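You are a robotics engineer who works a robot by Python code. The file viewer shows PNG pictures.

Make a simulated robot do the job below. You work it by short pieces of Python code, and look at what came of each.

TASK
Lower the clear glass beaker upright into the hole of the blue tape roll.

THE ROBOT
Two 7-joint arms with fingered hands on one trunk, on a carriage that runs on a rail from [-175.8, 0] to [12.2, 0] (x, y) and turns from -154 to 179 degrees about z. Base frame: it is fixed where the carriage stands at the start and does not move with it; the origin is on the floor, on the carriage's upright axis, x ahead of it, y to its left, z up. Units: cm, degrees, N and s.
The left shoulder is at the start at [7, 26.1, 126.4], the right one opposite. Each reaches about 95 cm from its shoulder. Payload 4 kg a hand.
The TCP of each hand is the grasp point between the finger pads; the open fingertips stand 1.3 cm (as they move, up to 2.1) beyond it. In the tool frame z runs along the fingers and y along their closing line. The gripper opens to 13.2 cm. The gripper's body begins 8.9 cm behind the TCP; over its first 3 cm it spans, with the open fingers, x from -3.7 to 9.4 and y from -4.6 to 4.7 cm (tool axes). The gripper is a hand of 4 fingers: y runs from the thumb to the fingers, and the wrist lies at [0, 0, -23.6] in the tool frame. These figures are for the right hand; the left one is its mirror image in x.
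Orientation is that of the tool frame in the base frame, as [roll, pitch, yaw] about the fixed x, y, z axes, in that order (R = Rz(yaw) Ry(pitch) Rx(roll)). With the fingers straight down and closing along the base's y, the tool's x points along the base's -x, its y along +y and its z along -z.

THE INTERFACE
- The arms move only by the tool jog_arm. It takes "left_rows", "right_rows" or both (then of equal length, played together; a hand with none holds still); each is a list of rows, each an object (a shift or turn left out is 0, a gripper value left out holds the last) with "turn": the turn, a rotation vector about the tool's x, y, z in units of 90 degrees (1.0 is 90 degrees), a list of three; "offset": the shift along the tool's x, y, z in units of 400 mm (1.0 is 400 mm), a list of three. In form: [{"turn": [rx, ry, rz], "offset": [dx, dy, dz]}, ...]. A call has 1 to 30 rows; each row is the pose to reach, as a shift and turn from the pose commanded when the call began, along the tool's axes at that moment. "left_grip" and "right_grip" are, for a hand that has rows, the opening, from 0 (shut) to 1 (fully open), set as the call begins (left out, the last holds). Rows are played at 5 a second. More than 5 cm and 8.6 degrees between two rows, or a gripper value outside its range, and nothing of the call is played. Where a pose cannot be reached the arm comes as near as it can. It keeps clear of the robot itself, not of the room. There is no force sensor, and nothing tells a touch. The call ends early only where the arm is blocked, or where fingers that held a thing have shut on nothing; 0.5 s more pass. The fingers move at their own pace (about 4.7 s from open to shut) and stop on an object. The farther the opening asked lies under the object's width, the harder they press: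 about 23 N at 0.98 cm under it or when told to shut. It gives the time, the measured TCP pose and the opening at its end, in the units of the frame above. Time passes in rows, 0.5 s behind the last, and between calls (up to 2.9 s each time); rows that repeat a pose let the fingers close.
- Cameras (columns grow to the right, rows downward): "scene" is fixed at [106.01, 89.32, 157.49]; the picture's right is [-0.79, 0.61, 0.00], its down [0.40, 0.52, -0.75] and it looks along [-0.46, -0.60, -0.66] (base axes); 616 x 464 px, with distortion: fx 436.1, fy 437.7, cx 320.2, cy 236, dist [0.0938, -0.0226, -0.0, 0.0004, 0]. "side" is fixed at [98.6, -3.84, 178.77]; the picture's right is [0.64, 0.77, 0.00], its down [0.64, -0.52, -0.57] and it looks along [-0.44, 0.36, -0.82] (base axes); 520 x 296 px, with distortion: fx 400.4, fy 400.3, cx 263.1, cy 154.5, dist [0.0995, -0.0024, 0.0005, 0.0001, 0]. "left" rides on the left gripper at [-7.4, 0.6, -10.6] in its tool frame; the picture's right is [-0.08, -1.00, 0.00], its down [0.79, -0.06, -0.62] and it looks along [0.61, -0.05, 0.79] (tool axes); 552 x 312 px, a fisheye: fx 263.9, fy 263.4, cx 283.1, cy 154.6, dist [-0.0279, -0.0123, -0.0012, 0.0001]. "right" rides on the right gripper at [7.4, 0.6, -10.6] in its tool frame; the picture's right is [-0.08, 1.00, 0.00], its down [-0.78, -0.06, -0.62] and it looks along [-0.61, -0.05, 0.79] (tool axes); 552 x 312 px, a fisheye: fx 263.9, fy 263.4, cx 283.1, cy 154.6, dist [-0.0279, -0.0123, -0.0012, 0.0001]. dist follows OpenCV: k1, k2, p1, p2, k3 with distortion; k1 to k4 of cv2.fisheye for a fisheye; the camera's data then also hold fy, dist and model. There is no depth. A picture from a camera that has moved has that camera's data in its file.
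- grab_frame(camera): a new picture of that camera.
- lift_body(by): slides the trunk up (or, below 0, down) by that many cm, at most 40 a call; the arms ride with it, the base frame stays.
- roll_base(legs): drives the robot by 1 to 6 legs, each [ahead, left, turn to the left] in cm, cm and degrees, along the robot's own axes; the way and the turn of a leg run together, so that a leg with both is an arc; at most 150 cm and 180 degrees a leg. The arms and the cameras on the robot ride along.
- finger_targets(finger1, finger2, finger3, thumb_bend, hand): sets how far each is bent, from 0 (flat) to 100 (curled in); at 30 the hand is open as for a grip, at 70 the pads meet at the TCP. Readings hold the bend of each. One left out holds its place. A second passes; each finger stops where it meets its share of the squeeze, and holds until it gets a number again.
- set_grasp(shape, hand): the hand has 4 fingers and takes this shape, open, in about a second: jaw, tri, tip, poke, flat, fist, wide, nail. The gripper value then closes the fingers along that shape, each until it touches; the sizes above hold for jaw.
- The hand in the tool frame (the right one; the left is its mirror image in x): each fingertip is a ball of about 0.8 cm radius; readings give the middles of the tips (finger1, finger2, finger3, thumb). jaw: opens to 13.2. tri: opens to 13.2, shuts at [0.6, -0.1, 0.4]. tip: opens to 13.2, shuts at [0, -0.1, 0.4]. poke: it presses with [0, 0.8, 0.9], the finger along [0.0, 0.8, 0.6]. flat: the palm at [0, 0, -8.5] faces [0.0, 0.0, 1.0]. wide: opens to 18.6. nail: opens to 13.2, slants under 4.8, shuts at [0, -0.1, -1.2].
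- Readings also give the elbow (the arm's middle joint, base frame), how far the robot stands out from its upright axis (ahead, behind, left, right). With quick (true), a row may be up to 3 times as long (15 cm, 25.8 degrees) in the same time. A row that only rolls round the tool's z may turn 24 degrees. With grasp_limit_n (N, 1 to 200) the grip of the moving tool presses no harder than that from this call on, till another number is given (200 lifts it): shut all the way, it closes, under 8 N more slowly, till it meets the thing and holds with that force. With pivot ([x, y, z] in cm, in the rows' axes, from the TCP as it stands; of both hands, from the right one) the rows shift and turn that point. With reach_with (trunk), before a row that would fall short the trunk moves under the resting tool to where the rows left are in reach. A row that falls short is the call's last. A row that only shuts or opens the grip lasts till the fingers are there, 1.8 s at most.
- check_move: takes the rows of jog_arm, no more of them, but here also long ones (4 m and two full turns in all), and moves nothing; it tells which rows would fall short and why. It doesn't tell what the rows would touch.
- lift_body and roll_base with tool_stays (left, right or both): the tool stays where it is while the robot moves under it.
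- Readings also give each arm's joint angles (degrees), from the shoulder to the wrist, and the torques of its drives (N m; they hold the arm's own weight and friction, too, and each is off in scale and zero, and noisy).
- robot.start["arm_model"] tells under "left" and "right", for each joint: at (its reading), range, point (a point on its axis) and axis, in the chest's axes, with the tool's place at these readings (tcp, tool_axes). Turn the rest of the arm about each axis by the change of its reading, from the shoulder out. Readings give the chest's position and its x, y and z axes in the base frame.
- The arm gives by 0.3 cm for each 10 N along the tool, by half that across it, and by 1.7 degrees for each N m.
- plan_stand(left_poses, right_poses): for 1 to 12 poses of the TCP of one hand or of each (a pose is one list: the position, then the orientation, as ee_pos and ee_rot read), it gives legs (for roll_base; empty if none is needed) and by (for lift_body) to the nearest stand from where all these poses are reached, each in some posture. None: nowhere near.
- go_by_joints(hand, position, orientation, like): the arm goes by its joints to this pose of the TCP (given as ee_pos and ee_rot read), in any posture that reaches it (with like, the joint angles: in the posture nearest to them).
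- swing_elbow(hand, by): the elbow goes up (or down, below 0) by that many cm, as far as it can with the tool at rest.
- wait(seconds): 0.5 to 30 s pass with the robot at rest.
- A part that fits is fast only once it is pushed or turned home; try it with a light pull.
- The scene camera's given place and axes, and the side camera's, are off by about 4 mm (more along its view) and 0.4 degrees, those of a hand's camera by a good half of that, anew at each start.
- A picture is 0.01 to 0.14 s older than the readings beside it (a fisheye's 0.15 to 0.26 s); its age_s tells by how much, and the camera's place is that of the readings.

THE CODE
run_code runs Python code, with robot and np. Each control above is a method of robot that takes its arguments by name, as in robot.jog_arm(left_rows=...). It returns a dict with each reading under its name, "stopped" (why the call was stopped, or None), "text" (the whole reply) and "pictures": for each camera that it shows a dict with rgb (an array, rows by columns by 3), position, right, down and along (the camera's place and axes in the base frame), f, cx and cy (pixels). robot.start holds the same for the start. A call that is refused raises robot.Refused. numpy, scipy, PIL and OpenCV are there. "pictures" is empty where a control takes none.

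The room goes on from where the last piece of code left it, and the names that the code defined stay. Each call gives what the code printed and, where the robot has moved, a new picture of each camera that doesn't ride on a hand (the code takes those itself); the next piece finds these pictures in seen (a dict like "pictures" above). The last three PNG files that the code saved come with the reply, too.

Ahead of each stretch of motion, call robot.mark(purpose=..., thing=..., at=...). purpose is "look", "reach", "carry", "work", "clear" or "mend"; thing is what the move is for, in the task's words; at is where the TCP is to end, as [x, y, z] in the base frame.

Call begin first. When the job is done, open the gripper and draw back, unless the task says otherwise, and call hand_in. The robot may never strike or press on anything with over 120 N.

Request:
begin()

```text
The code runs in /workdir/runs/start0.
clock: 0.0
left_ee_pos: [33.8, 34.58, 112.23]
left_ee_rot: [180.0, 0.0, -179.8]
left_opening: 13.15
left_shape: jaw
left_bend: [30.0, 30.0, 30.0, 30.0]
left_fingertips: [[-2.37, 7.47, 0.5], [-0.03, 7.44, 0.42], [2.37, 7.47, 0.42], [0.02, -7.57, 0.42]]
left_joint angles: [-14.0, 110.9, 21.3, 130.4, -70.5, 81.6, -44.5]
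left_joint torques: [7.46, 13.17, 6.19, -3.15, 0.84, -0.06, -0.11]
left_elbow: [13.1, 60.59, 139.86]
right_ee_pos: [48.46, 1.38, 120.46]
right_ee_rot: [-180.0, 0.0, 179.8]
right_opening: 13.19
right_shape: jaw
right_bend: [30.0, 30.0, 30.0, 30.0]
right_fingertips: [[2.28, 7.42, 0.49], [-0.01, 7.5, 0.46], [-2.35, 7.41, 0.5], [0.02, -7.49, 0.43]]
right_joint angles: [97.3, 9.5, -71.1, 82.6, -85.1, 110.8, 165.3]
right_joint torques: [21.32, 0.86, 10.26, -0.64, 0.9, -0.18, 0.0]
right_elbow: [43.73, -29.32, 132.04]
trunk travel left (down, up): [-74.2, 19.8]
robot x, y, heading: [-0.05, 0.42, 0.2]
stands out: [59.3, 196.8, 68.7, 36.8]
chest position: [-0.04, 0.1, 126.42]
chest axes: [[1.0, 0.0, 0.0], [0.0, 1.0, 0.0], [0.0, 0.0, 1.0]]
at 0 s; pictures: scene, side
```

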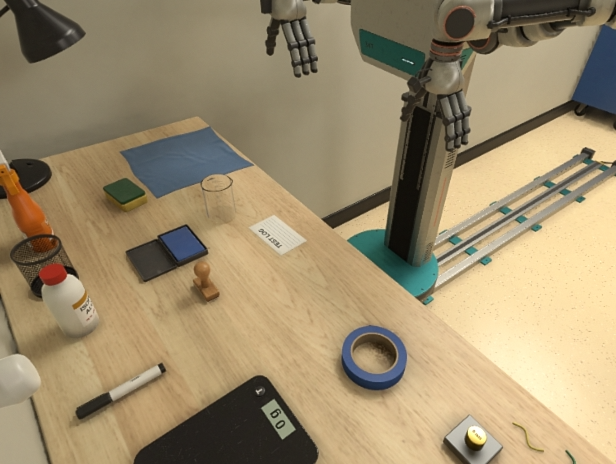

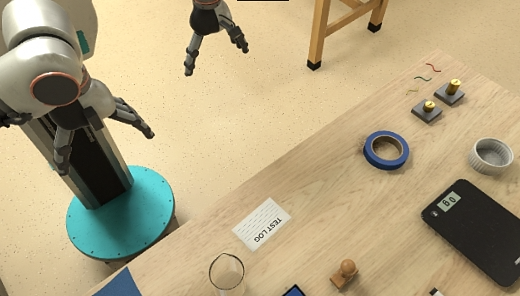

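```python
from PIL import Image
import cv2
print(robot.start.keys())
P=robot.start['pictures']
for k,v in P.items():
    print(k,{a:(b if a!='rgb' else b.shape) for a,b in v.items()})
def crop(p,box,s,name):
    im=Image.fromarray(np.asarray(p['rgb']).astype(np.uint8)).crop(box)
    im=im.resize((im.width*s,im.height*s),Image.BICUBIC); im.save(name)
crop(P['scene'],(180,155,260,235),10,'a.png')
crop(P['side'],(185,230,265,296),10,'b.png')
print(robot.start['arm_model'])
r=robot.grab_frame(camera='right'); print(r.keys())
l=robot.grab_frame(camera='left')
pr=r['pictures']['right']; pl=l['pictures']['left']
Image.fromarray(np.vstack([pr['rgb'],pl['rgb']])).resize((1104,1248),Image.BICUBIC).save('c.png')
for v in (pr,pl): print({a:(b if a!='rgb' else b.shape) for a,b in v.items()})
```

```text
dict_keys(['stopped', 'text', 'clock', 'left_ee_pos', 'left_ee_rot', 'left_opening', 'left_shape', 'left_bend', 'left_fingertips', 'left_joint angles', 'left_joint torques', 'left_elbow', 'right_ee_pos', 'right_ee_rot', 'right_opening', 'right_shape', 'right_bend', 'right_fingertips', 'right_joint angles', 'right_joint torques', 'right_elbow', 'trunk travel left (down, up)', 'robot x, y, heading', 'stands out', 'chest position', 'chest axes', 'pictures', 'arm_model'])
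scene {'position': array([106.01,  89.32, 157.49]), 'right': array([-0.7914,  0.6113,  0.    ]), 'down': array([ 0.4014,  0.5196, -0.7542]), 'along': array([-0.4611, -0.5969, -0.6566]), 'f': 436.1, 'cx': 320.2, 'cy': 236.0, 'fy': 437.7, 'dist': array([ 0.0938, -0.0226, -0.    ,  0.0004,  0.    ]), 'model': 'radial', 'age_s': 0.094, 'rgb': (464, 616, 3)}
right {'position': array([ 40.93,   2.02, 131.18]), 'right': array([0.0776, 0.997 , 0.001 ]), 'down': array([ 0.7849, -0.0616,  0.6165]), 'along': array([ 0.6147, -0.0471, -0.7874]), 'f': 263.9, 'cx': 283.1, 'cy': 154.6, 'fy': 263.4, 'dist': array([-0.0279, -0.0123, -0.0012,  0.0001]), 'model': 'fisheye', 'age_s': 0.206, 'rgb': (312, 552, 3)}
left {'position': array([ 41.23,  35.22, 122.93]), 'right': array([ 7.920e-02, -9.969e-01,  1.000e-04]), 'down': array([-0.7856, -0.0623,  0.6156]), 'along': array([-0.6136, -0.0488, -0.7881]), 'f': 263.9, 'cx': 283.1, 'cy': 154.6, 'fy': 263.4, 'dist': array([-0.0279, -0.0123, -0.0012,  0.0001]), 'model': 'fisheye', 'age_s': 0.222, 'rgb': (312, 552, 3)}
side {'position': array([ 98.6 ,  -3.84, 178.77]), 'right': array([0.6353, 0.7722, 0.    ]), 'down': array([ 0.637 , -0.5241, -0.5652]), 'along': array([-0.4365,  0.3591, -0.8249]), 'f': 400.4, 'cx': 263.1, 'cy': 154.5, 'fy': 400.3, 'dist': array([ 0.0995, -0.0024,  0.0005,  0.0001,  0.    ]), 'model': 'radial', 'age_s': 0.056, 'rgb': (296, 520, 3)}
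{'left': {'at': [-14.01, 110.94, 21.29, 130.44, -70.48, 81.58, -44.48], 'range': [[-66.0, 170.0], [-23.0, 147.0], [-147.0, 147.0], [2.0, 144.0], [-164.0, 164.0], [-115.0, 115.0], [-172.0, 172.0]], 'point': [[7.0, 18.79, 0.0], [7.0, 26.1, 0.0], [7.97, 36.54, 3.88], [13.31, 60.49, 13.25], [22.87, 55.01, 12.74], [33.86, 34.63, 9.45], [33.86, 34.63, 3.95]], 'axis': [[0.0, -1.0, 0.0], [0.9702, 0.0, -0.2421], [-0.0865, -0.9339, -0.3468], [0.1416, 0.333, -0.9322], [-0.6944, 0.7046, 0.1463], [0.7123, 0.7019, 0.0005], [-0.0004, -0.0003, 1.0]], 'slides': [False, False, False, False, False, False, False], 'tcp': [33.87, 34.64, -14.19], 'tool_axes': [[-1.0, -0.0017, -0.0004], [-0.0017, 1.0, 0.0003], [0.0004, 0.0003, -1.0]]}, 'right': {'at': [97.27, 9.47, -71.06, 82.63, -85.09, 110.78, 165.31], 'range': [[-66.0, 170.0], [-23.0, 147.0], [-147.0, 147.0], [2.0, 144.0], [-164.0, 164.0], [-115.0, 115.0], [-172.0, 172.0]], 'point': [[7.0, -18.8, 0.0], [7.0, -26.11, 0.0], [17.94, -27.94, 1.39], [43.81, -29.31, 5.72], [49.32, -20.64, 9.72], [48.41, 1.32, 17.7], [48.41, 1.32, 12.2]], 'axis': [[0.0, -1.0, 0.0], [0.1266, 0.0, -0.992], [0.9784, -0.1646, 0.1248], [-0.1727, -0.3201, 0.9315], [0.238, 0.9041, 0.3549], [-0.9671, 0.2545, 0.0001], [0.0, 0.0001, -1.0]], 'slides': [False, False, False, False, False, False, False], 'tcp': [48.41, 1.32, -5.94], 'tool_axes': [[-1.0, 0.0009, 0.0], [0.0009, 1.0, 0.0001], [0.0, 0.0001, -1.0]]}}
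dict_keys(['stopped', 'text', 'taken', 'pictures'])
{'position': array([ 40.93,   2.02, 131.18]), 'right': array([0.0776, 0.997 , 0.001 ]), 'down': array([ 0.7849, -0.0616,  0.6165]), 'along': array([ 0.6147, -0.0471, -0.7874]), 'f': 263.9, 'cx': 283.1, 'cy': 154.6, 'fy': 263.4, 'dist': array([-0.0279, -0.0123, -0.0012,  0.0001]), 'model': 'fisheye', 'age_s': 0.206, 'rgb': (312, 552, 3)}
{'position': array([ 41.23,  35.22, 122.93]), 'right': array([ 7.920e-02, -9.969e-01,  1.000e-04]), 'down': array([-0.7856, -0.0623,  0.6156]), 'along': array([-0.6136, -0.0488, -0.7881]), 'f': 263.9, 'cx': 283.1, 'cy': 154.6, 'fy': 263.4, 'dist': array([-0.0279, -0.0123, -0.0012,  0.0001]), 'model': 'fisheye', 'age_s': 0.222, 'rgb': (312, 552, 3)}
at 0 s; pictures: a.png, b.png, c.png
```

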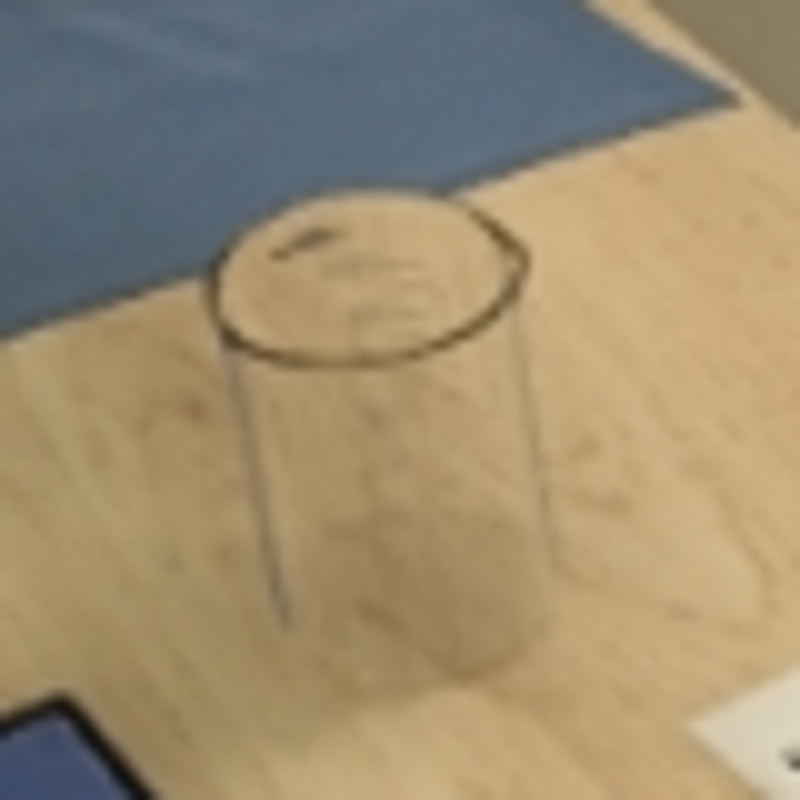

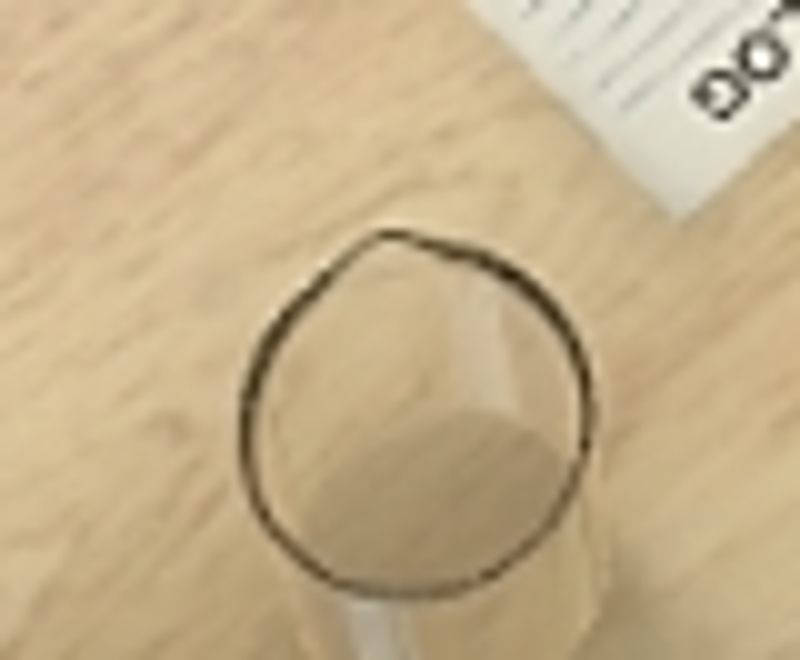

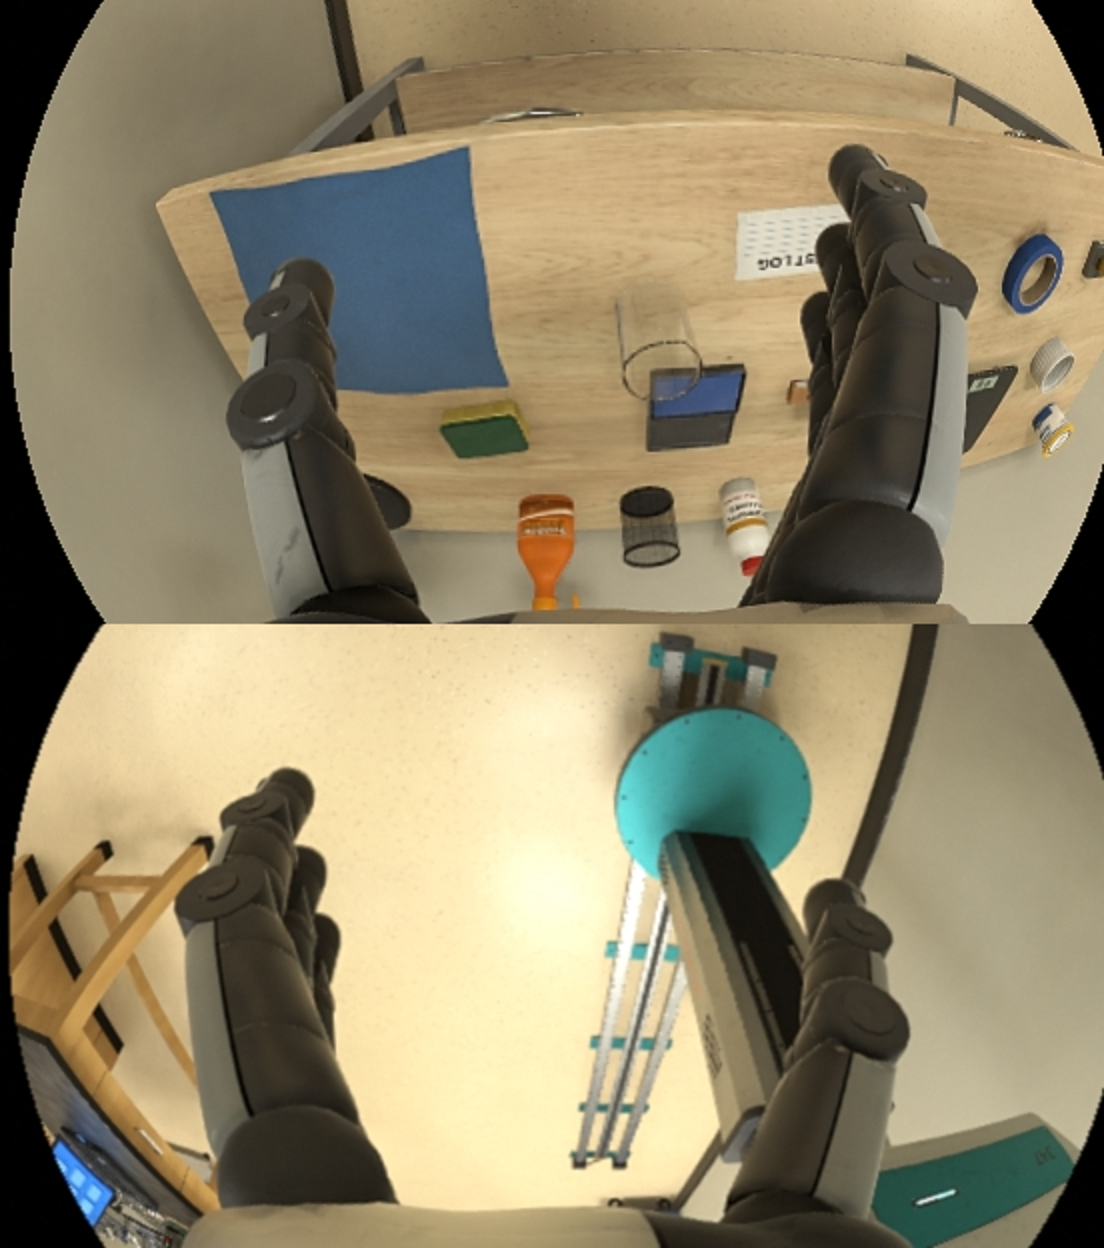

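```python
from scipy.spatial.transform import Rotation as Rot
from scipy.optimize import least_squares
def K(c): return np.array([[c['f'],0,c['cx']],[0,c['fy'],c['cy']],[0,0,1.]])
def RC(c): return np.array([c['right'],c['down'],c['along']],float)
def proj(c,X):
    X=np.atleast_2d(np.array(X,float)); Y=(X-c['position'])@RC(c).T
    if c['model']=='fisheye':
        u,_=cv2.fisheye.projectPoints(Y.reshape(-1,1,3),np.zeros(3),np.zeros(3),K(c),np.array(c['dist'],float))
    else:
        u,_=cv2.projectPoints(Y.reshape(-1,1,3),np.zeros(3),np.zeros(3),K(c),np.array(c['dist'],float))
    return u.reshape(-1,2)
def ray(c,uv):
    uv=np.array(uv,float).reshape(-1,1,2)
    if c['model']=='fisheye': n=cv2.fisheye.undistortPoints(uv,K(c),np.array(c['dist'],float))
    else: n=cv2.undistortPoints(uv,K(c),np.array(c['dist'],float))
    n=n.reshape(-1,2); d=np.c_[n,np.ones(len(n))]@RC(c)
    return d/np.linalg.norm(d,axis=1)[:,None]
def onz(c,uv,z):
    d=ray(c,uv); t=(z-c['position'][2])/d[:,2]; return c['position']+d*t[:,None]
def tri(obs):
    A=np.zeros((3,3));b=np.zeros(3)
    for c,uv in obs:
        d=ray(c,uv)[0];M=np.eye(3)-np.outer(d,d);A+=M;b+=M@c['position']
    X=np.linalg.solve(A,b)
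    return X,[np.round(proj(c,X)[0]-uv,1) for c,uv in obs]
S,D,R0=P['scene'],P['side'],pr
crop(S,(335,318,415,398),10,'a.png')
crop(D,(355,120,420,180),12,'b.png')
crop(R0,(290,125,380,210),10,'c.png')
print(tri([(S,(216.3,182.3)),(D,(226.3,271.8)),(R0,(330.5,185))]))
print(tri([(S,(374,351)),(D,(386,147)),(R0,(518,138))]))
```

```text
(array([73.29299828,  7.34148498, 99.51842915]), [array([-0.2,  1.9]), array([-0.6, -2.7]), array([-2.1,  1.9])])
(array([71.15120101, 60.21729891, 92.35739785]), [array([2.7, 0.8]), array([-1.1, -0.9]), array([-1.5,  1.9])])
at 0 s; pictures: a.png, b.png, c.png
```

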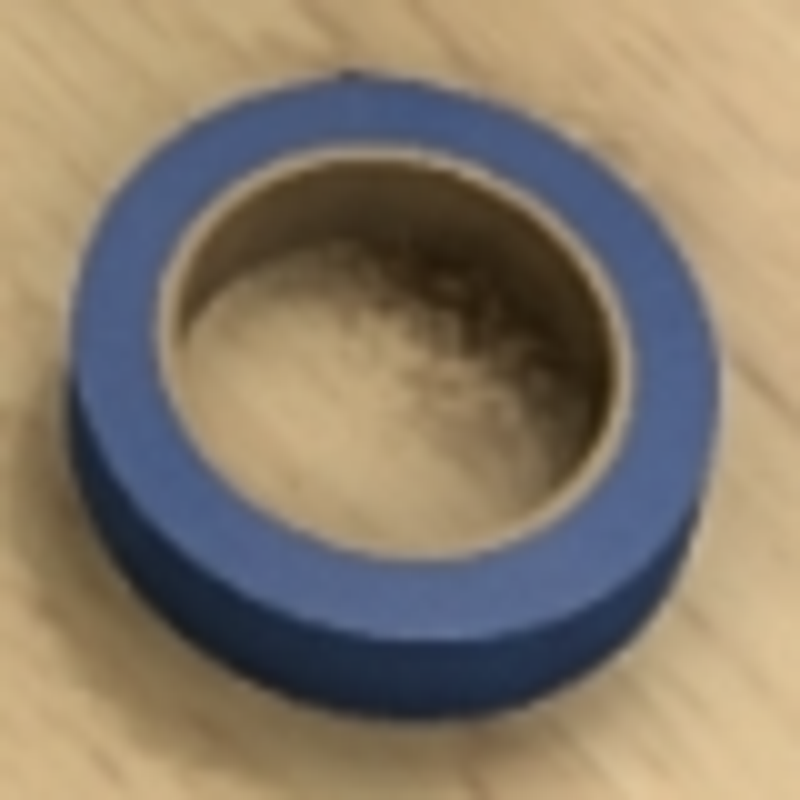

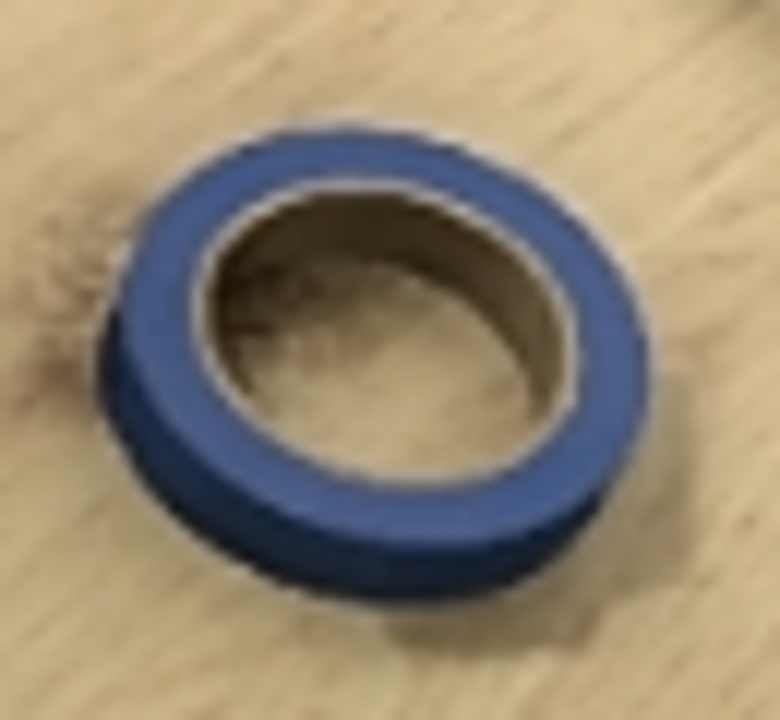

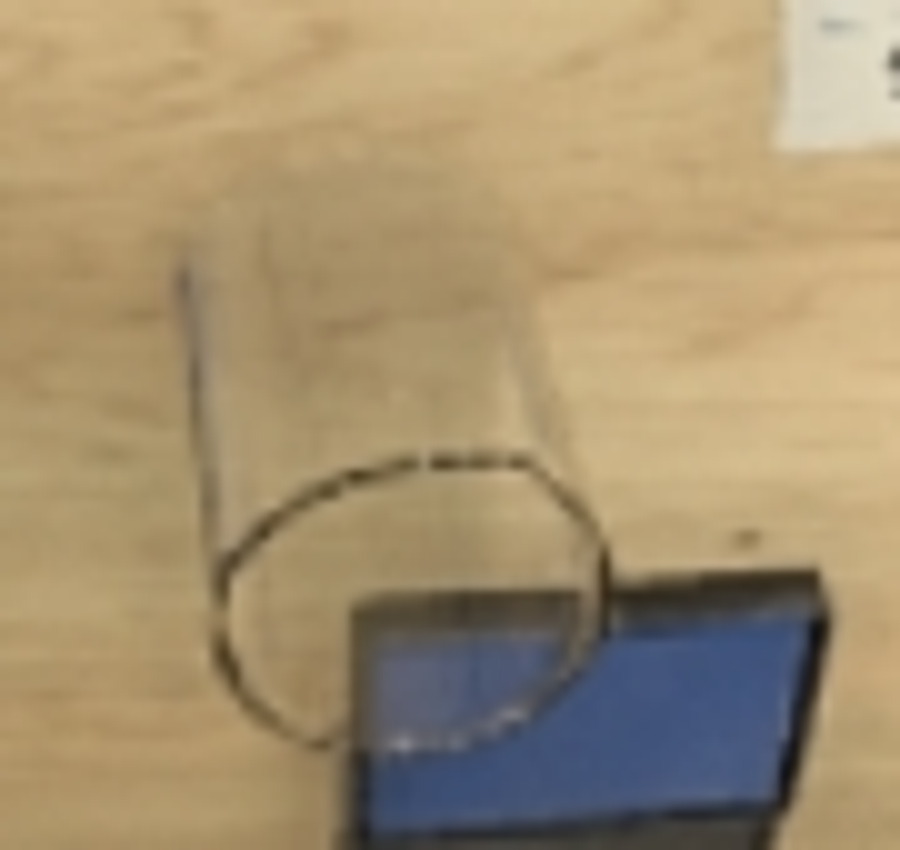

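```python
def cp(pts,x0,y0,s): return np.array(pts,float)/s+[x0-.5,y0-.5]
def circ(Q):
    A=np.c_[2*Q[:,:2],np.ones(len(Q))]; b=(Q[:,:2]**2).sum(1); s=np.linalg.lstsq(A,b,rcond=None)[0]
    r=np.sqrt(s[2]+s[0]**2+s[1]**2); return np.round([s[0],s[1],r,np.std(np.linalg.norm(Q[:,:2]-s[:2],axis=1))],2)
rimS=cp([(213,285),(228,338),(290,360),(350,364),(420,350),(480,322),(470,207),(390,187),(310,197),(250,228)],180,155,10)
rimD=cp([(245,440),(262,360),(262,515),(320,578),(410,598),(500,572),(570,495),(591,410),(565,325),(510,275)],185,230,10)
rimR=cp([(218,620),(228,575),(270,520),(340,480),(240,695),(315,745),(400,748),(500,725),(570,675),(604,590)],290,125,10)
for z in (98.5,99.5,100.5):
    print(z,[circ(onz(c,p,z)) for c,p in ((S,rimS),(D,rimD),(R0,rimR))])
tinS=cp([(176,330),(200,245),(270,180),(370,158),(470,180),(560,245),(615,360),(590,465),(520,530),(420,552),(300,520),(210,435)],335,318,10)
toutS=cp([(72,340),(110,210),(220,105),(360,73),(520,110),(650,210),(720,380),(680,520),(560,615),(420,640),(260,600),(130,490)],335,318,10)
tinD=cp([(210,305),(240,230),(350,190),(460,215),(540,280),(567,360),(530,445),(430,477),(320,452),(240,385)],355,120,12)
toutD=cp([(120,300),(170,195),(330,125),(480,155),(600,245),(650,380),(590,495),(430,542),(280,505),(160,410)],355,120,12)
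for z in (91.5,92.5,93.5):
    print(z,[circ(onz(c,p,z)) for c,p in ((S,tinS),(S,toutS),(D,tinD),(D,toutD))])
crop(S,(115,200,315,310),6,'a.png')
crop(D,(200,185,380,296),6,'b.png')
crop(R0,(310,90,552,240),5,'c.png')
```

```text
98.5 [array([72.31,  5.  ,  3.66,  0.09]), array([7.344e+01, 7.270e+00, 3.460e+00, 2.000e-02]), array([7.415e+01, 7.900e+00, 3.560e+00, 6.000e-02])]
99.5 [array([72.88,  6.43,  3.6 ,  0.09]), array([7.376e+01, 7.130e+00, 3.420e+00, 2.000e-02]), array([7.313e+01, 7.720e+00, 3.450e+00, 6.000e-02])]
100.5 [array([73.46,  7.86,  3.54,  0.09]), array([7.407e+01, 6.990e+00, 3.380e+00, 2.000e-02]), array([7.212e+01, 7.540e+00, 3.340e+00, 6.000e-02])]
91.5 [array([7.112e+01, 5.959e+01, 3.890e+00, 7.000e-02]), array([7.104e+01, 5.950e+01, 5.660e+00, 5.000e-02]), array([7.140e+01, 6.102e+01, 3.850e+00, 6.000e-02]), array([7.131e+01, 6.100e+01, 5.630e+00, 5.000e-02])]
92.5 [array([7.165e+01, 6.004e+01, 3.830e+00, 6.000e-02]), array([7.157e+01, 5.995e+01, 5.570e+00, 5.000e-02]), array([7.172e+01, 6.027e+01, 3.810e+00, 6.000e-02]), array([7.163e+01, 6.025e+01, 5.570e+00, 5.000e-02])]
93.5 [array([7.218e+01, 6.049e+01, 3.770e+00, 6.000e-02]), array([7.21e+01, 6.04e+01, 5.49e+00, 5.00e-02]), array([7.203e+01, 5.953e+01, 3.760e+00, 6.000e-02]), array([7.194e+01, 5.951e+01, 5.510e+00, 5.000e-02])]
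at 0 s; pictures: a.png, b.png, c.png
```

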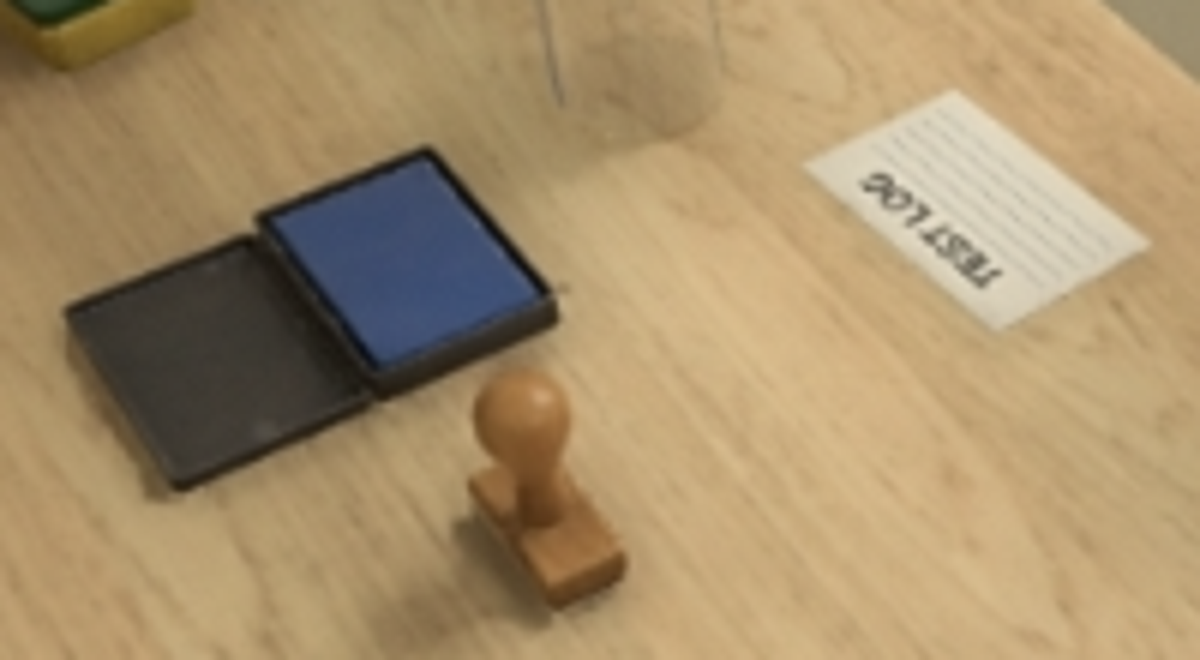

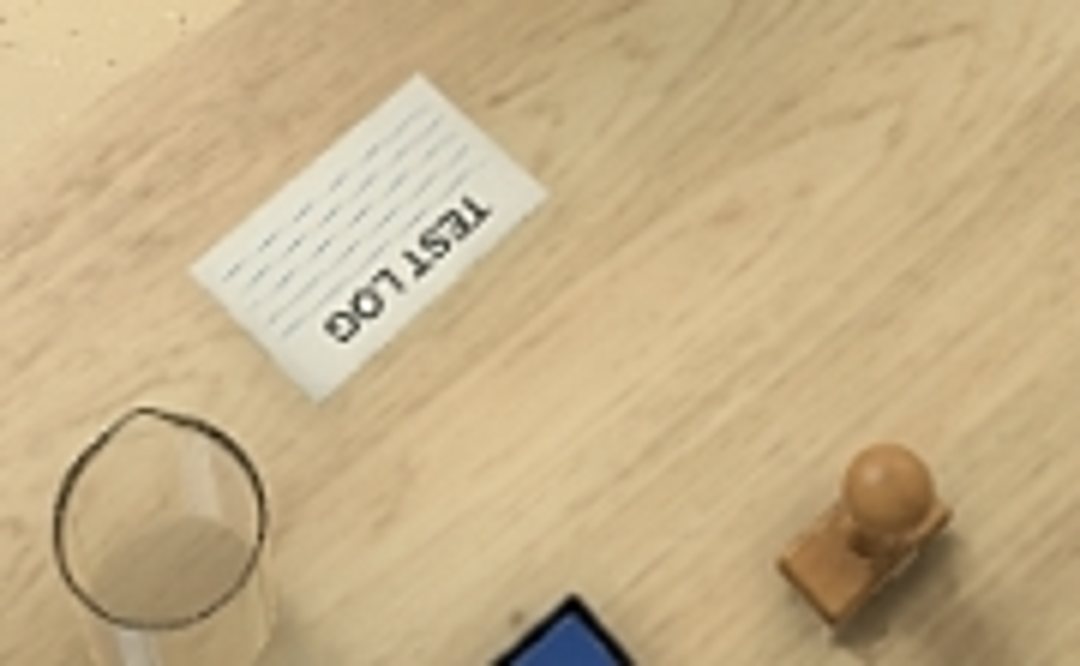

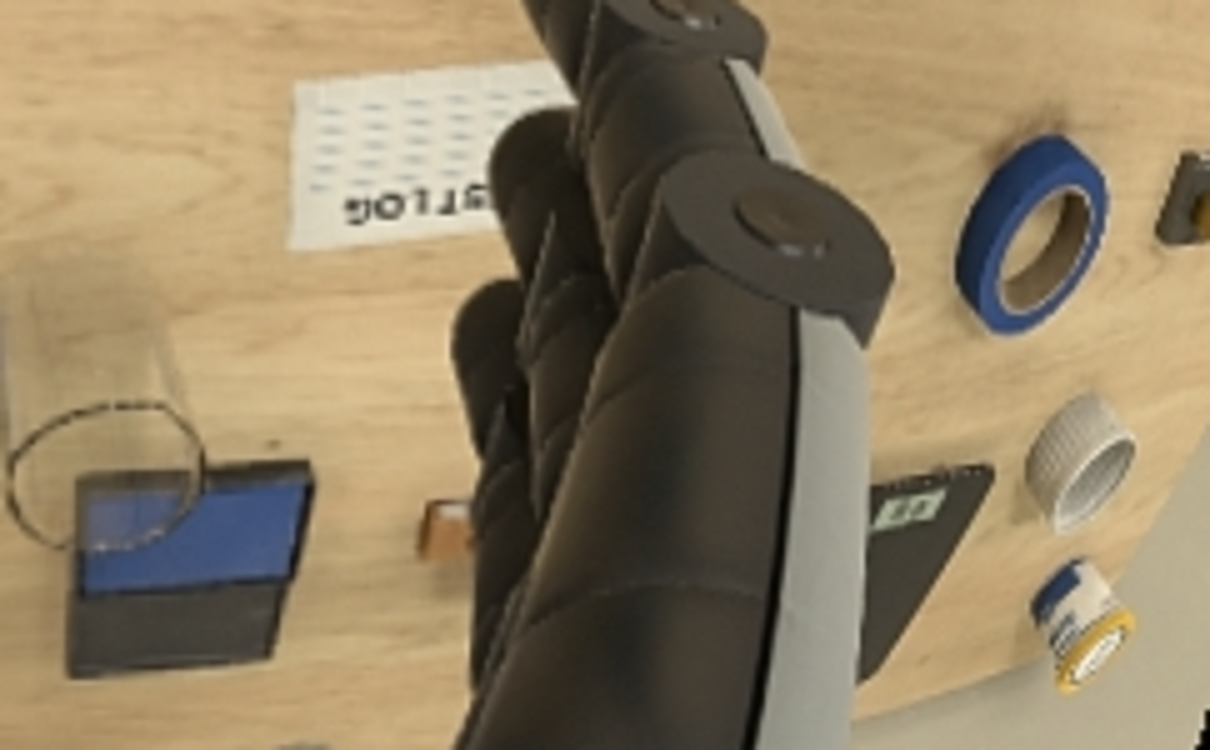

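```python
np.set_printoptions(suppress=True,precision=2,linewidth=150)
cS=cp([(803,166),(953,89),(1152,243),(998,331),(522,413),(562,290),(541,294)],115,200,6)
cD=cp([(318,405),(189,269),(418,71),(551,194),(889,488),(516,618),(572,612)],200,185,6)
cR=cp([(288,250),(296,82),(0,0),(0,0),(0,0),(273,443),(304,484)],310,90,5)
for i in range(7):
    o=[(S,cS[i]),(D,cD[i])]+([(R0,cR[i])] if i in(0,1,5,6) else [])
    print(i,tri(o))
print('wall',onz(S,[(335,227),(480,153),(570,110)],0))
print('table edge',onz(S,[(200,118),(325,222),(430,308),(610,455)],90))
print('cloth',onz(S,[(210,127),(254,165),(121,152),(158,197)],90),onz(R0,[(105,96),(234,74),(254,193)],90))
print('spout',onz(D,cp([(385,233)],185,230,10),99.6),circ(onz(D,rimD,99.6)))
print('spout',onz(R0,cp([(525,462)],290,125,10),99.6),circ(onz(R0,rimR,99.6)))
for yaw in (150,180):
    r=robot.plan_stand(left_poses=[[73.3,7.3,97,180,0,yaw],[73.3,7.3,107,180,0,yaw],[71.6,60.1,105,180,0,yaw],[71.6,60.1,97,180,0,yaw]])
    print(r['text'])
```

```text
0 (array([70.72, 15.83, 90.43]), [array([0.6, 1.4]), array([-0.4, -1.9]), array([-2. ,  1.9])])
1 (array([63.24, 15.34, 90.49]), [array([0.8, 1.1]), array([-0.2, -1.7]), array([-2.3,  2. ])])
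2 (array([62.54, 27.72, 90.61]), [array([-0.4,  0.3]), array([-0.2, -0.4])])
3 (array([70.11, 28.26, 90.69]), [array([-0.8,  0.5]), array([-0.4, -0.8])])
4 (array([87.64, 27.64, 96.84]), [array([-0.8,  0.4]), array([-0.5, -0.8])])
5 (array([81.42, 16.49, 90.24]), [array([1. , 1.5]), array([-0.3, -1.9]), array([-2. ,  1.9])])
6 (array([82.73, 17.82, 91.69]), [array([0.7, 1.8]), array([-0.6, -2.2]), array([-1.9,  1.9])])
wall [[ -15.89  -54.84    0.  ]
 [-144.92  -55.23    0.  ]
 [-250.82  -52.79    0.  ]]
table edge [[ 53.82 -44.16  90.  ]
 [ 54.51  24.57  90.  ]
 [ 54.66  58.2   90.  ]
 [ 54.83  91.79  90.  ]]
cloth [[ 54.1  -36.49  90.  ]
 [ 54.74  -8.26  90.  ]
 [ 82.11 -37.63  90.  ]
 [ 82.49  -9.84  90.  ]] [[ 55.21 -35.21  90.  ]
 [ 55.45  -7.26  90.  ]
 [ 83.61  -7.88  90.  ]]
spout [[70.28  8.87 99.6 ]] [73.79  7.11  3.41  0.02]
spout [[69.67  9.44 99.6 ]] [73.03  7.71  3.44  0.06]
legs: [[11.96, 0.0, 0.0], [0.0, 0.0, -30.0]]
by: 0.0
legs: [[11.96, 0.0, 0.0], [0.0, 0.0, -30.0]]
by: 0.0
at 0 s; pictures: scene, side
```

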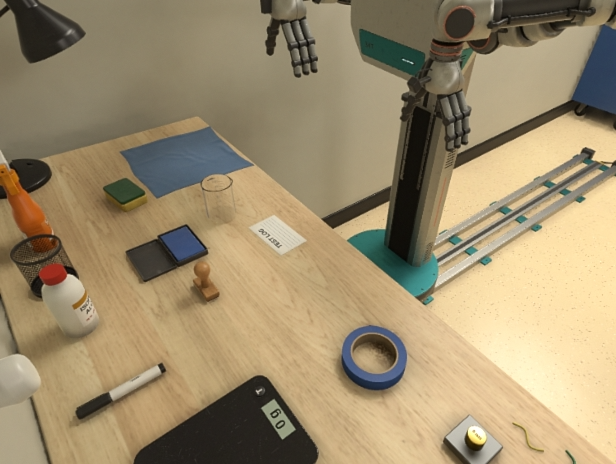

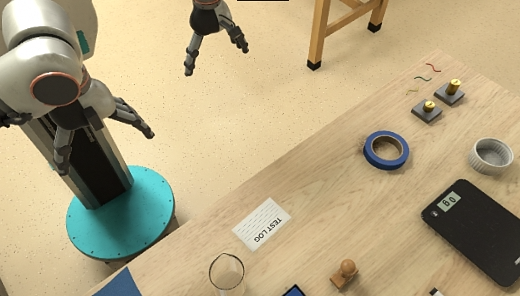

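```python
AM=robot.start['arm_model']['left']
def fk(q):
    R=np.eye(3);t=np.zeros(3);pts=[]
    for i in range(7):
        p=np.array(AM['point'][i]);a=np.array(AM['axis'][i]);a=a/np.linalg.norm(a)
        pts.append(R@p+t)
        Ri=Rot.from_rotvec(a*np.radians(q[i]-AM['at'][i])).as_matrix()
        t=R@(p-Ri@p)+t;R=R@Ri
    return R@np.array(AM['tcp'])+t,R@np.array(AM['tool_axes']).T,np.array(pts)
def E(r): return Rot.from_euler('xyz',r,degrees=True).as_matrix()
rg=np.array(AM['range'])
def ik(p,R,q0):
    def f(q):
        a,b,_=fk(q);return np.r_[a-p,30*Rot.from_matrix(b@R.T).as_rotvec(),0.002*(q-q0)]
    s=least_squares(f,q0,bounds=(rg[:,0],rg[:,1]));return s.x,np.linalg.norm(s.fun[:6])
for bx,th in ((11.5,-8),(9,-8)):
    Rb=E([0,0,th]);tb=np.array([bx,0,126.4])
    q=np.array(AM['at']);p0=Rb@np.array(AM['tcp'])+tb
    print('stand',bx,th,'left',p0,'right',Rb@[48.4,1.3,-6]+tb)
    W=[(p0,180+th),([73.3,7.3,107],152),([73.3,7.3,97.5],152),([73.3,7.3,105],152),([72.5,33,105],152),([71.6,60.1,103],152),([71.6,60.1,97.5],152)]
    for (a,ya),(b,yb) in zip(W[:-1],W[1:]):
        for s in np.linspace(0,1,9)[1:]:
            q,e=ik(Rb.T@(np.array(a)*(1-s)+np.array(b)*s-tb),Rb.T@E([180,0,ya*(1-s)+yb*s]),q)
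        print(b,q,round(e,2),'elbow',Rb@fk(q)[2][3]+tb)
```

```text
stand 11.5 -8 left [ 49.86  29.59 112.21] right [ 59.61  -5.45 120.4 ]
[73.3, 7.3, 107] [-66.   147.    59.42  86.24 -67.84  72.01 -65.09] 3.0 elbow [ 54.81  38.48 138.25]
[73.3, 7.3, 97.5] [-66.   147.    46.51  91.22 -66.95  55.75 -65.7 ] 5.59 elbow [ 54.88  38.82 137.65]
[73.3, 7.3, 105] [-66.   147.    56.62  87.35 -67.61  68.61 -65.15] 3.39 elbow [ 54.83  38.54 138.12]
[72.5, 33, 105] [-60.11 122.35  49.05  86.93 -73.28  76.36 -88.36] 0.0 elbow [ 46.11  52.   135.55]
[71.6, 60.1, 103] [ -59.51  106.05   45.8    60.69  -75.63   81.34 -127.51] 0.0 elbow [ 38.69  58.07 130.84]
[71.6, 60.1, 97.5] [ -66.    106.9    43.51   60.18  -71.84   73.52 -128.36] 0.0 elbow [ 39.52  57.78 129.58]
stand 9 -8 left [ 47.36  29.59 112.21] right [ 57.11  -5.45 120.4 ]
[73.3, 7.3, 107] [-66.   147.    58.41  83.22 -66.77  71.04 -68.42] 4.04 elbow [ 52.32  38.5  138.2 ]
[73.3, 7.3, 97.5] [-66.   147.    45.77  88.38 -65.21  55.15 -69.09] 6.58 elbow [ 52.38  38.85 137.61]
[73.3, 7.3, 105] [-66.   147.    55.66  84.35 -66.4   67.71 -68.49] 4.42 elbow [ 52.34  38.56 138.07]
[72.5, 33, 105] [-60.92 125.95  47.28  81.14 -70.12  75.14 -91.82] 0.0 elbow [ 45.14  50.37 136.08]
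[71.6, 60.1, 103] [ -62.79  111.06   44.31   54.08  -70.32   79.77 -130.47] 0.0 elbow [ 38.9   56.47 131.47]
[71.6, 60.1, 97.5] [ -66.    113.08   35.58   53.94  -62.34   70.67 -132.24] 0.0 elbow [ 39.99  55.89 130.7 ]
at 0 s; pictures: none, as the robot has not moved
```

```python
def ikq(p,R,q0,j,val):
    def f(q):
        a,b,_=fk(q);return np.r_[a-p,30*Rot.from_matrix(b@R.T).as_rotvec(),0.05*(q[j]-val)]
    s=least_squares(f,q0,bounds=(rg[:,0],rg[:,1]));return s.x,np.linalg.norm(s.fun[:6])
q0=np.array(AM['at'])
bx,th=11.5,-8
Rb=E([0,0,th]);tb=np.array([bx,0,126.4])
for q3 in (-60,-75,-90,-105,-120,-135):
    q,e=ikq(Rb.T@(np.array([73.3,8,108])-tb),Rb.T@E([180,0,152]),np.array([95,25,-90,85,-85,90,-70.]),2,q3)
    print(q,round(e,2),'elbow',Rb@fk(q)[2][3]+tb)
    for s in (.2,.4,.6,.8):
        a,b,pts=fk(q0*(1-s)+q*s);print('    ',Rb@a+tb,Rb@b[:,2],Rb@pts[3]+tb)
    for b in ([73.3,7.3,97.5],[72.5,33,105],[71.6,60.1,103],[71.6,60.1,97.5],[71.6,60.1,110]):
        q,e=ik(Rb.T@(np.array(b)-tb),Rb.T@E([180,0,152]),q);print('  ->',b,q,round(e,2))
```

```text
[  77.6    27.94  -60.     79.39 -106.2   111.05  -64.49] 0.0 elbow [ 57.55  35.1  120.59]
     [ 55.25  34.73 110.66] [ 0.07 -0.14 -0.99] [ 30.08  61.24 129.73]
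     [ 60.17  34.42 106.5 ] [ 0.06 -0.28 -0.96] [ 33.16  59.95 119.74]
     [ 65.55  27.82 103.32] [-0.01 -0.34 -0.94] [ 41.07  54.45 113.69]
     [ 70.19  17.71 103.74] [-0.07 -0.25 -0.97] [ 50.53  45.71 114.  ]
  -> [73.3, 7.3, 97.5] [  69.13   28.13  -63.43   79.18 -111.51  101.76  -65.5 ] 0.0
  -> [72.5, 33, 105] [  69.57   59.15  -56.14   86.66 -101.64  105.2   -87.13] 0.0
  -> [71.6, 60.1, 103] [  66.37   75.16  -55.59   60.52 -100.85   97.   -127.09] 0.0
  -> [71.6, 60.1, 97.5] [  60.33   74.7   -57.1    59.71  -98.55   89.73 -127.16] 0.0
  -> [71.6, 60.1, 110] [  75.49   74.    -54.08   59.33 -105.1   106.58 -128.14] 0.0
[ 86.22  30.74 -75.    78.98 -95.81 102.15 -62.8 ] 0.0 elbow [ 57.57  36.49 124.99]
     [ 54.95  34.04 110.52] [ 0.05 -0.18 -0.98] [ 29.96  61.24 130.01]
     [ 59.82  32.72 106.47] [ 0.03 -0.34 -0.94] [ 33.31  60.03 120.44]
     [ 65.06  25.43 103.65] [-0.05 -0.4  -0.92] [ 41.61  54.74 115.27]
     [ 69.51  15.72 104.11] [-0.1  -0.28 -0.95] [ 51.12  46.42 116.94]
  -> [73.3, 7.3, 97.5] [  77.9    30.31  -78.43   78.58 -101.3    93.13  -63.1 ] 0.0
  -> [72.5, 33, 105] [ 81.18  61.66 -73.67  86.45 -94.75  98.25 -86.14] 0.0
  -> [71.6, 60.1, 103] [  78.99   76.51  -74.07   60.36  -94.81   93.25 -126.64] 0.0
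  -> [71.6, 60.1, 97.5] [  73.07   76.02  -75.97   59.59  -92.26   85.86 -126.84] 0.0
  -> [71.6, 60.1, 110] [  87.23   75.41  -71.9    59.06  -98.68  102.8  -127.43] 0.0
[ 95.18  31.72 -90.    78.94 -86.2   93.51 -62.66] 0.0 elbow [ 57.3   37.02 129.41]
     [ 54.66  33.29 110.34] [ 0.04 -0.22 -0.98] [ 29.86  61.26 130.06]
     [ 59.5   30.8  106.39] [ 0.01 -0.4  -0.92] [ 33.6   59.99 120.74]
     [ 64.5   22.67 103.92] [-0.09 -0.46 -0.89] [ 42.38  54.66 116.5 ]
     [ 68.67  13.41 104.35] [-0.13 -0.32 -0.94] [ 51.83  46.49 119.72]
  -> [73.3, 7.3, 97.5] [ 86.82  30.7  -93.34  78.35 -91.69  84.58 -62.18] 0.0
  -> [72.5, 33, 105] [ 92.94  62.38 -90.64  86.41 -88.77  92.04 -85.96] 0.0
  -> [71.6, 60.1, 103] [  91.48   76.85  -91.6    60.31  -89.63   90.01 -126.53] 0.0
  -> [71.6, 60.1, 97.5] [  85.45   76.3   -93.6    59.6   -86.86   82.53 -126.87] 0.0
  -> [71.6, 60.1, 110] [  99.2    75.83  -89.23   58.94  -93.1    99.44 -127.13] 0.0
[ 104.18   30.93 -105.     79.24  -76.63   84.95  -63.88] 0.0 elbow [ 56.74  36.73 133.82]
     [ 54.35  32.41 110.11] [ 0.02 -0.26 -0.97] [ 29.78  61.29 129.88]
     [ 59.12  28.53 106.31] [-0.02 -0.47 -0.88] [ 34.07  59.82 120.67]
     [ 63.73  19.41 104.21] [-0.13 -0.52 -0.85] [ 43.44  54.21 117.43]
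     [ 67.55  10.74 104.46] [-0.18 -0.35 -0.92] [ 52.7   45.94 122.4 ]
  -> [73.3, 7.3, 97.5] [  95.59   29.34 -108.17   78.46  -81.94   75.95  -62.64] 0.0
  -> [72.5, 33, 105] [ 104.8    61.56 -107.76   86.5   -82.73   85.77  -86.41] 0.0
  -> [71.6, 60.1, 103] [ 104.01   76.34 -109.28   60.37  -84.36   86.72 -126.68] 0.0
  -> [71.6, 60.1, 97.5] [  97.65   75.72 -111.1    59.71  -81.36   79.17 -127.17] 0.0
  -> [71.6, 60.1, 110] [ 111.49   75.39 -107.03   58.94  -87.42   95.99 -127.11] 0.0
[ 112.9    28.32 -120.     79.92  -66.35   76.33  -66.61] 0.0 elbow [ 55.88  35.57 138.22]
     [ 53.97  31.32 109.86] [ 0.   -0.31 -0.95] [ 29.77  61.33 129.46]
     [ 58.57  25.78 106.31] [-0.06 -0.55 -0.83] [ 34.78  59.49 120.26]
     [ 62.53  15.56 104.59] [-0.2  -0.58 -0.79] [ 44.85  53.34 118.15]
     [ 65.97   7.67 104.39] [-0.23 -0.37 -0.9 ] [ 53.72  44.72 125.07]
  -> [73.3, 7.3, 97.5] [ 103.92   26.21 -122.93   78.98  -71.28   67.1   -64.71] 0.0
  -> [72.5, 33, 105] [ 116.74   58.81 -125.87   86.79  -75.56   78.57  -87.76] 0.0
  -> [71.6, 60.1, 103] [ 116.81   74.72 -128.31   60.57  -77.92   82.74 -127.23] 0.0
  -> [71.6, 60.1, 97.5] [ 109.79   74.05 -129.55   59.99  -74.73   75.21 -127.91] 0.0
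  -> [71.6, 60.1, 110] [ 124.32   73.76 -126.61   59.08  -80.5    91.78 -127.5 ] 0.0
[ 121.03   23.76 -135.     81.14  -54.51   67.6   -71.36] 0.0 elbow [ 54.69  33.41 142.54]
     [ 53.45  29.95 109.62] [-0.02 -0.37 -0.93] [ 29.83  61.37 128.79]
     [ 57.69  22.45 106.53] [-0.12 -0.63 -0.77] [ 35.79  58.96 119.52]
     [ 60.62  11.1  105.17] [-0.28 -0.63 -0.72] [ 46.64  51.98 118.7 ]
     [ 63.71   4.28 104.1 ] [-0.3  -0.39 -0.87] [ 54.88  42.74 127.77]
  -> [73.3, 7.3, 97.5] [ 111.53   21.24 -137.64   80.08  -58.76   57.99  -69.01] 0.0
  -> [72.5, 33, 105] [ 128.16   53.02 -145.58   87.49  -65.54   69.32  -90.99] 0.0
  -> [71.6, 60.1, 103] [ 127.77   71.63 -147.     61.03  -69.87   77.9  -128.45] 0.0
  -> [71.6, 60.1, 97.5] [ 119.83   71.14 -147.     60.52  -66.8    70.66 -129.33] 0.0
  -> [71.6, 60.1, 110] [ 135.55   70.49 -146.3    59.5   -71.81   86.59 -128.61] 0.0
at 0 s; pictures: none, as the robot has not moved
```

```python
robot.mark(purpose='reach',thing='clear glass beaker',at=[73.3,7.3,97.5])
r=robot.roll_base(legs=[[8,0.7,-10]])
print(r['text'])
Rb=np.array(r['chest axes']).T; tb=np.array(r['chest position'])
th=r['robot x, y, heading'][2]; Rb=E([0,0,th])
pre=np.array([73.0,10.5,110.5])
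qpre,e=ikq(Rb.T@(pre-tb),Rb.T@E([180,0,153]),np.array([95,25,-90,85,-85,90,-70.]),2,-78)
print(qpre,e)
for s in np.linspace(0,1,11):
    a,b,pts=fk(q0*(1-s)+qpre*s);print('    ',Rb@a+tb,'thumb',Rb@(a+b@[0,-7.6,1.3])+tb,'fing',Rb@(a+b@[0,7.6,1.3])+tb)
```

```text
clock: 1.7
left_ee_pos: [47.22, 28.29, 112.26]
left_ee_rot: [-179.9, 0.1, 170.1]
left_opening: 13.15
left_shape: jaw
left_bend: [30.0, 30.0, 30.0, 30.0]
left_fingertips: [[-2.37, 7.47, 0.5], [-0.03, 7.44, 0.42], [2.37, 7.47, 0.42], [0.02, -7.57, 0.42]]
left_joint angles: [-14.0, 111.0, 21.3, 130.4, -70.5, 81.6, -44.5]
left_joint torques: [7.6, 12.85, 6.44, -2.65, 0.71, -0.07, -0.09]
left_elbow: [31.54, 57.33, 139.56]
right_ee_pos: [55.66, -7.07, 120.56]
right_ee_rot: [179.9, 0.1, 169.9]
right_opening: 13.19
right_shape: jaw
right_bend: [30.0, 30.0, 30.0, 30.0]
right_fingertips: [[2.28, 7.42, 0.49], [-0.01, 7.5, 0.46], [-2.35, 7.41, 0.5], [0.02, -7.49, 0.43]]
right_joint angles: [97.3, 9.5, -71.1, 82.6, -85.1, 110.8, 165.3]
right_joint torques: [21.62, 0.0, 9.55, -0.58, 0.79, -0.15, 0.04]
right_elbow: [46.12, -36.67, 132.2]
trunk travel left (down, up): [-74.2, 19.8]
robot x, y, heading: [7.84, 0.25, -10.1]
stands out: [59.1, 203.8, 68.8, 47.6]
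chest position: [7.84, 0.08, 126.46]
chest axes: [[0.9847, -0.174, 0.0014], [0.174, 0.9847, -0.0004], [-0.0014, 0.0006, 1.0]]
[ 90.58  34.62 -78.    74.16 -92.95 101.98 -67.62] 9.069646149111173e-11
     [ 47.26  28.24 112.27] thumb [ 45.94  20.76 110.97] fing [ 48.58  35.73 110.97]
     [ 50.31  31.07 112.16] thumb [ 49.93  23.4  111.51] fing [ 50.79  38.52 110.22]
     [ 52.94  32.96 111.11] thumb [ 53.17  25.25 111.19] fing [ 52.84  40.2  108.47]
     [ 55.47  33.43 109.38] thumb [ 55.98  25.77 110.16] fing [ 55.1   40.39 106.1 ]
     [ 58.12  32.27 107.44] thumb [ 58.57  24.69 108.78] fing [ 57.75  38.98 103.65]
     [ 60.87  29.6  105.79] thumb [ 60.96  22.08 107.5 ] fing [ 60.76  36.13 101.69]
     [ 63.6   25.79 104.83] thumb [ 63.09  18.31 106.63] fing [ 63.99  32.25 100.64]
     [ 66.16  21.41 104.75] thumb [ 64.87  13.97 106.34] fing [ 67.24  27.91 100.75]
     [ 68.52  17.06 105.63] thumb [ 66.37   9.72 106.63] fing [ 70.41  23.67 102.14]
     [ 70.75  13.3  107.49] thumb [ 67.82   6.16 107.52] fing [ 73.48  20.02 104.9 ]
     [ 73.   10.5 110.5] thumb [ 69.55   3.73 109.2 ] fing [ 76.45  17.27 109.2 ]
at 2 s; pictures: scene, side
```

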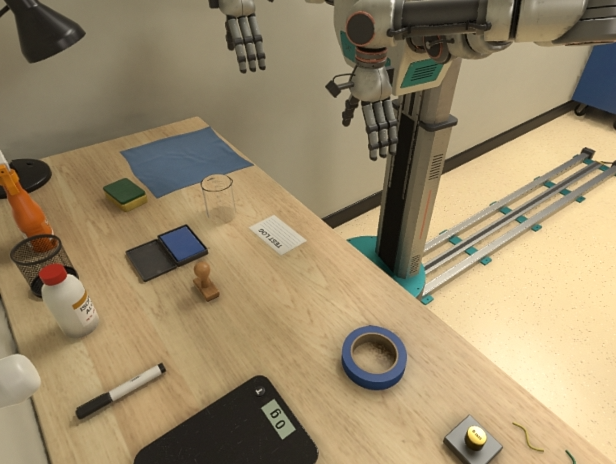

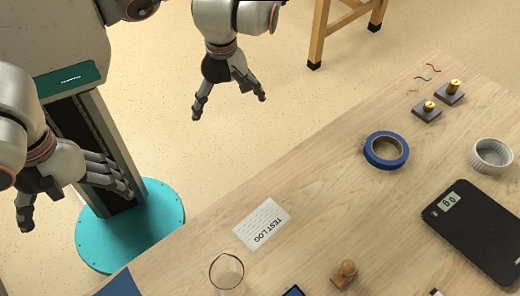

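```python
R1=robot.grab_frame(camera='right')['pictures']['right']
pre=np.array([73.3,7.5,109.5])
qpre,e=ikq(Rb.T@(pre-tb),Rb.T@E([180,0,153]),qpre,2,-78)
r=robot.go_by_joints(hand='left',position=pre.tolist(),orientation=[180,0,153],like=qpre.tolist())
print(r['text'])
L1=robot.grab_frame(camera='left')['pictures']['left']
print({a:(b if a!='rgb' else b.shape) for a,b in L1.items()})
crop(L1,(0,0,552,312),2,'a.png');crop(R1,(0,0,552,312),2,'b.png')
```

```text
clock: 5.5
left_ee_pos: [73.3, 7.58, 109.51]
left_ee_rot: [-180.0, -0.1, 153.2]
left_opening: 13.16
left_shape: jaw
left_bend: [30.0, 30.0, 30.0, 30.0]
left_fingertips: [[-2.37, 7.47, 0.5], [-0.03, 7.44, 0.42], [2.37, 7.47, 0.42], [0.02, -7.57, 0.42]]
left_joint angles: [89.0, 30.6, -77.1, 71.7, -94.6, 101.5, -66.2]
left_joint torques: [22.83, 0.33, 8.39, 0.44, 0.82, -0.14, -0.1]
left_elbow: [55.44, 34.65, 126.89]
right_ee_pos: [55.89, -7.14, 120.41]
right_ee_rot: [179.9, 0.0, 169.9]
right_opening: 13.19
right_shape: jaw
right_bend: [30.0, 30.0, 30.0, 30.0]
right_fingertips: [[2.28, 7.42, 0.49], [-0.01, 7.5, 0.46], [-2.35, 7.41, 0.5], [0.02, -7.49, 0.43]]
right_joint angles: [97.0, 9.5, -71.2, 82.9, -85.3, 110.6, 165.4]
right_joint torques: [21.72, 0.99, 9.65, -0.24, 0.95, -0.14, 0.11]
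right_elbow: [45.78, -36.6, 132.11]
trunk travel left (down, up): [-74.2, 19.8]
robot x, y, heading: [7.85, 0.25, -10.1]
stands out: [73.1, 203.8, 50.3, 47.7]
chest position: [7.99, 0.08, 126.72]
chest axes: [[0.9847, -0.1741, 0.0], [0.1741, 0.9847, -0.0002], [0.0, 0.0002, 1.0]]
{'position': array([ 80.14,   4.74, 120.2 ]), 'right': array([-0.38, -0.92,  0.  ]), 'down': array([-0.73,  0.3 ,  0.62]), 'along': array([-0.57,  0.23, -0.79]), 'f': 263.9, 'cx': 283.1, 'cy': 154.6, 'fy': 263.4, 'dist': array([-0.03, -0.01, -0.  ,  0.  ]), 'model': 'fisheye', 'age_s': 0.211, 'rgb': (312, 552, 3)}
at 6 s; pictures: scene, side, a.png, b.png
```

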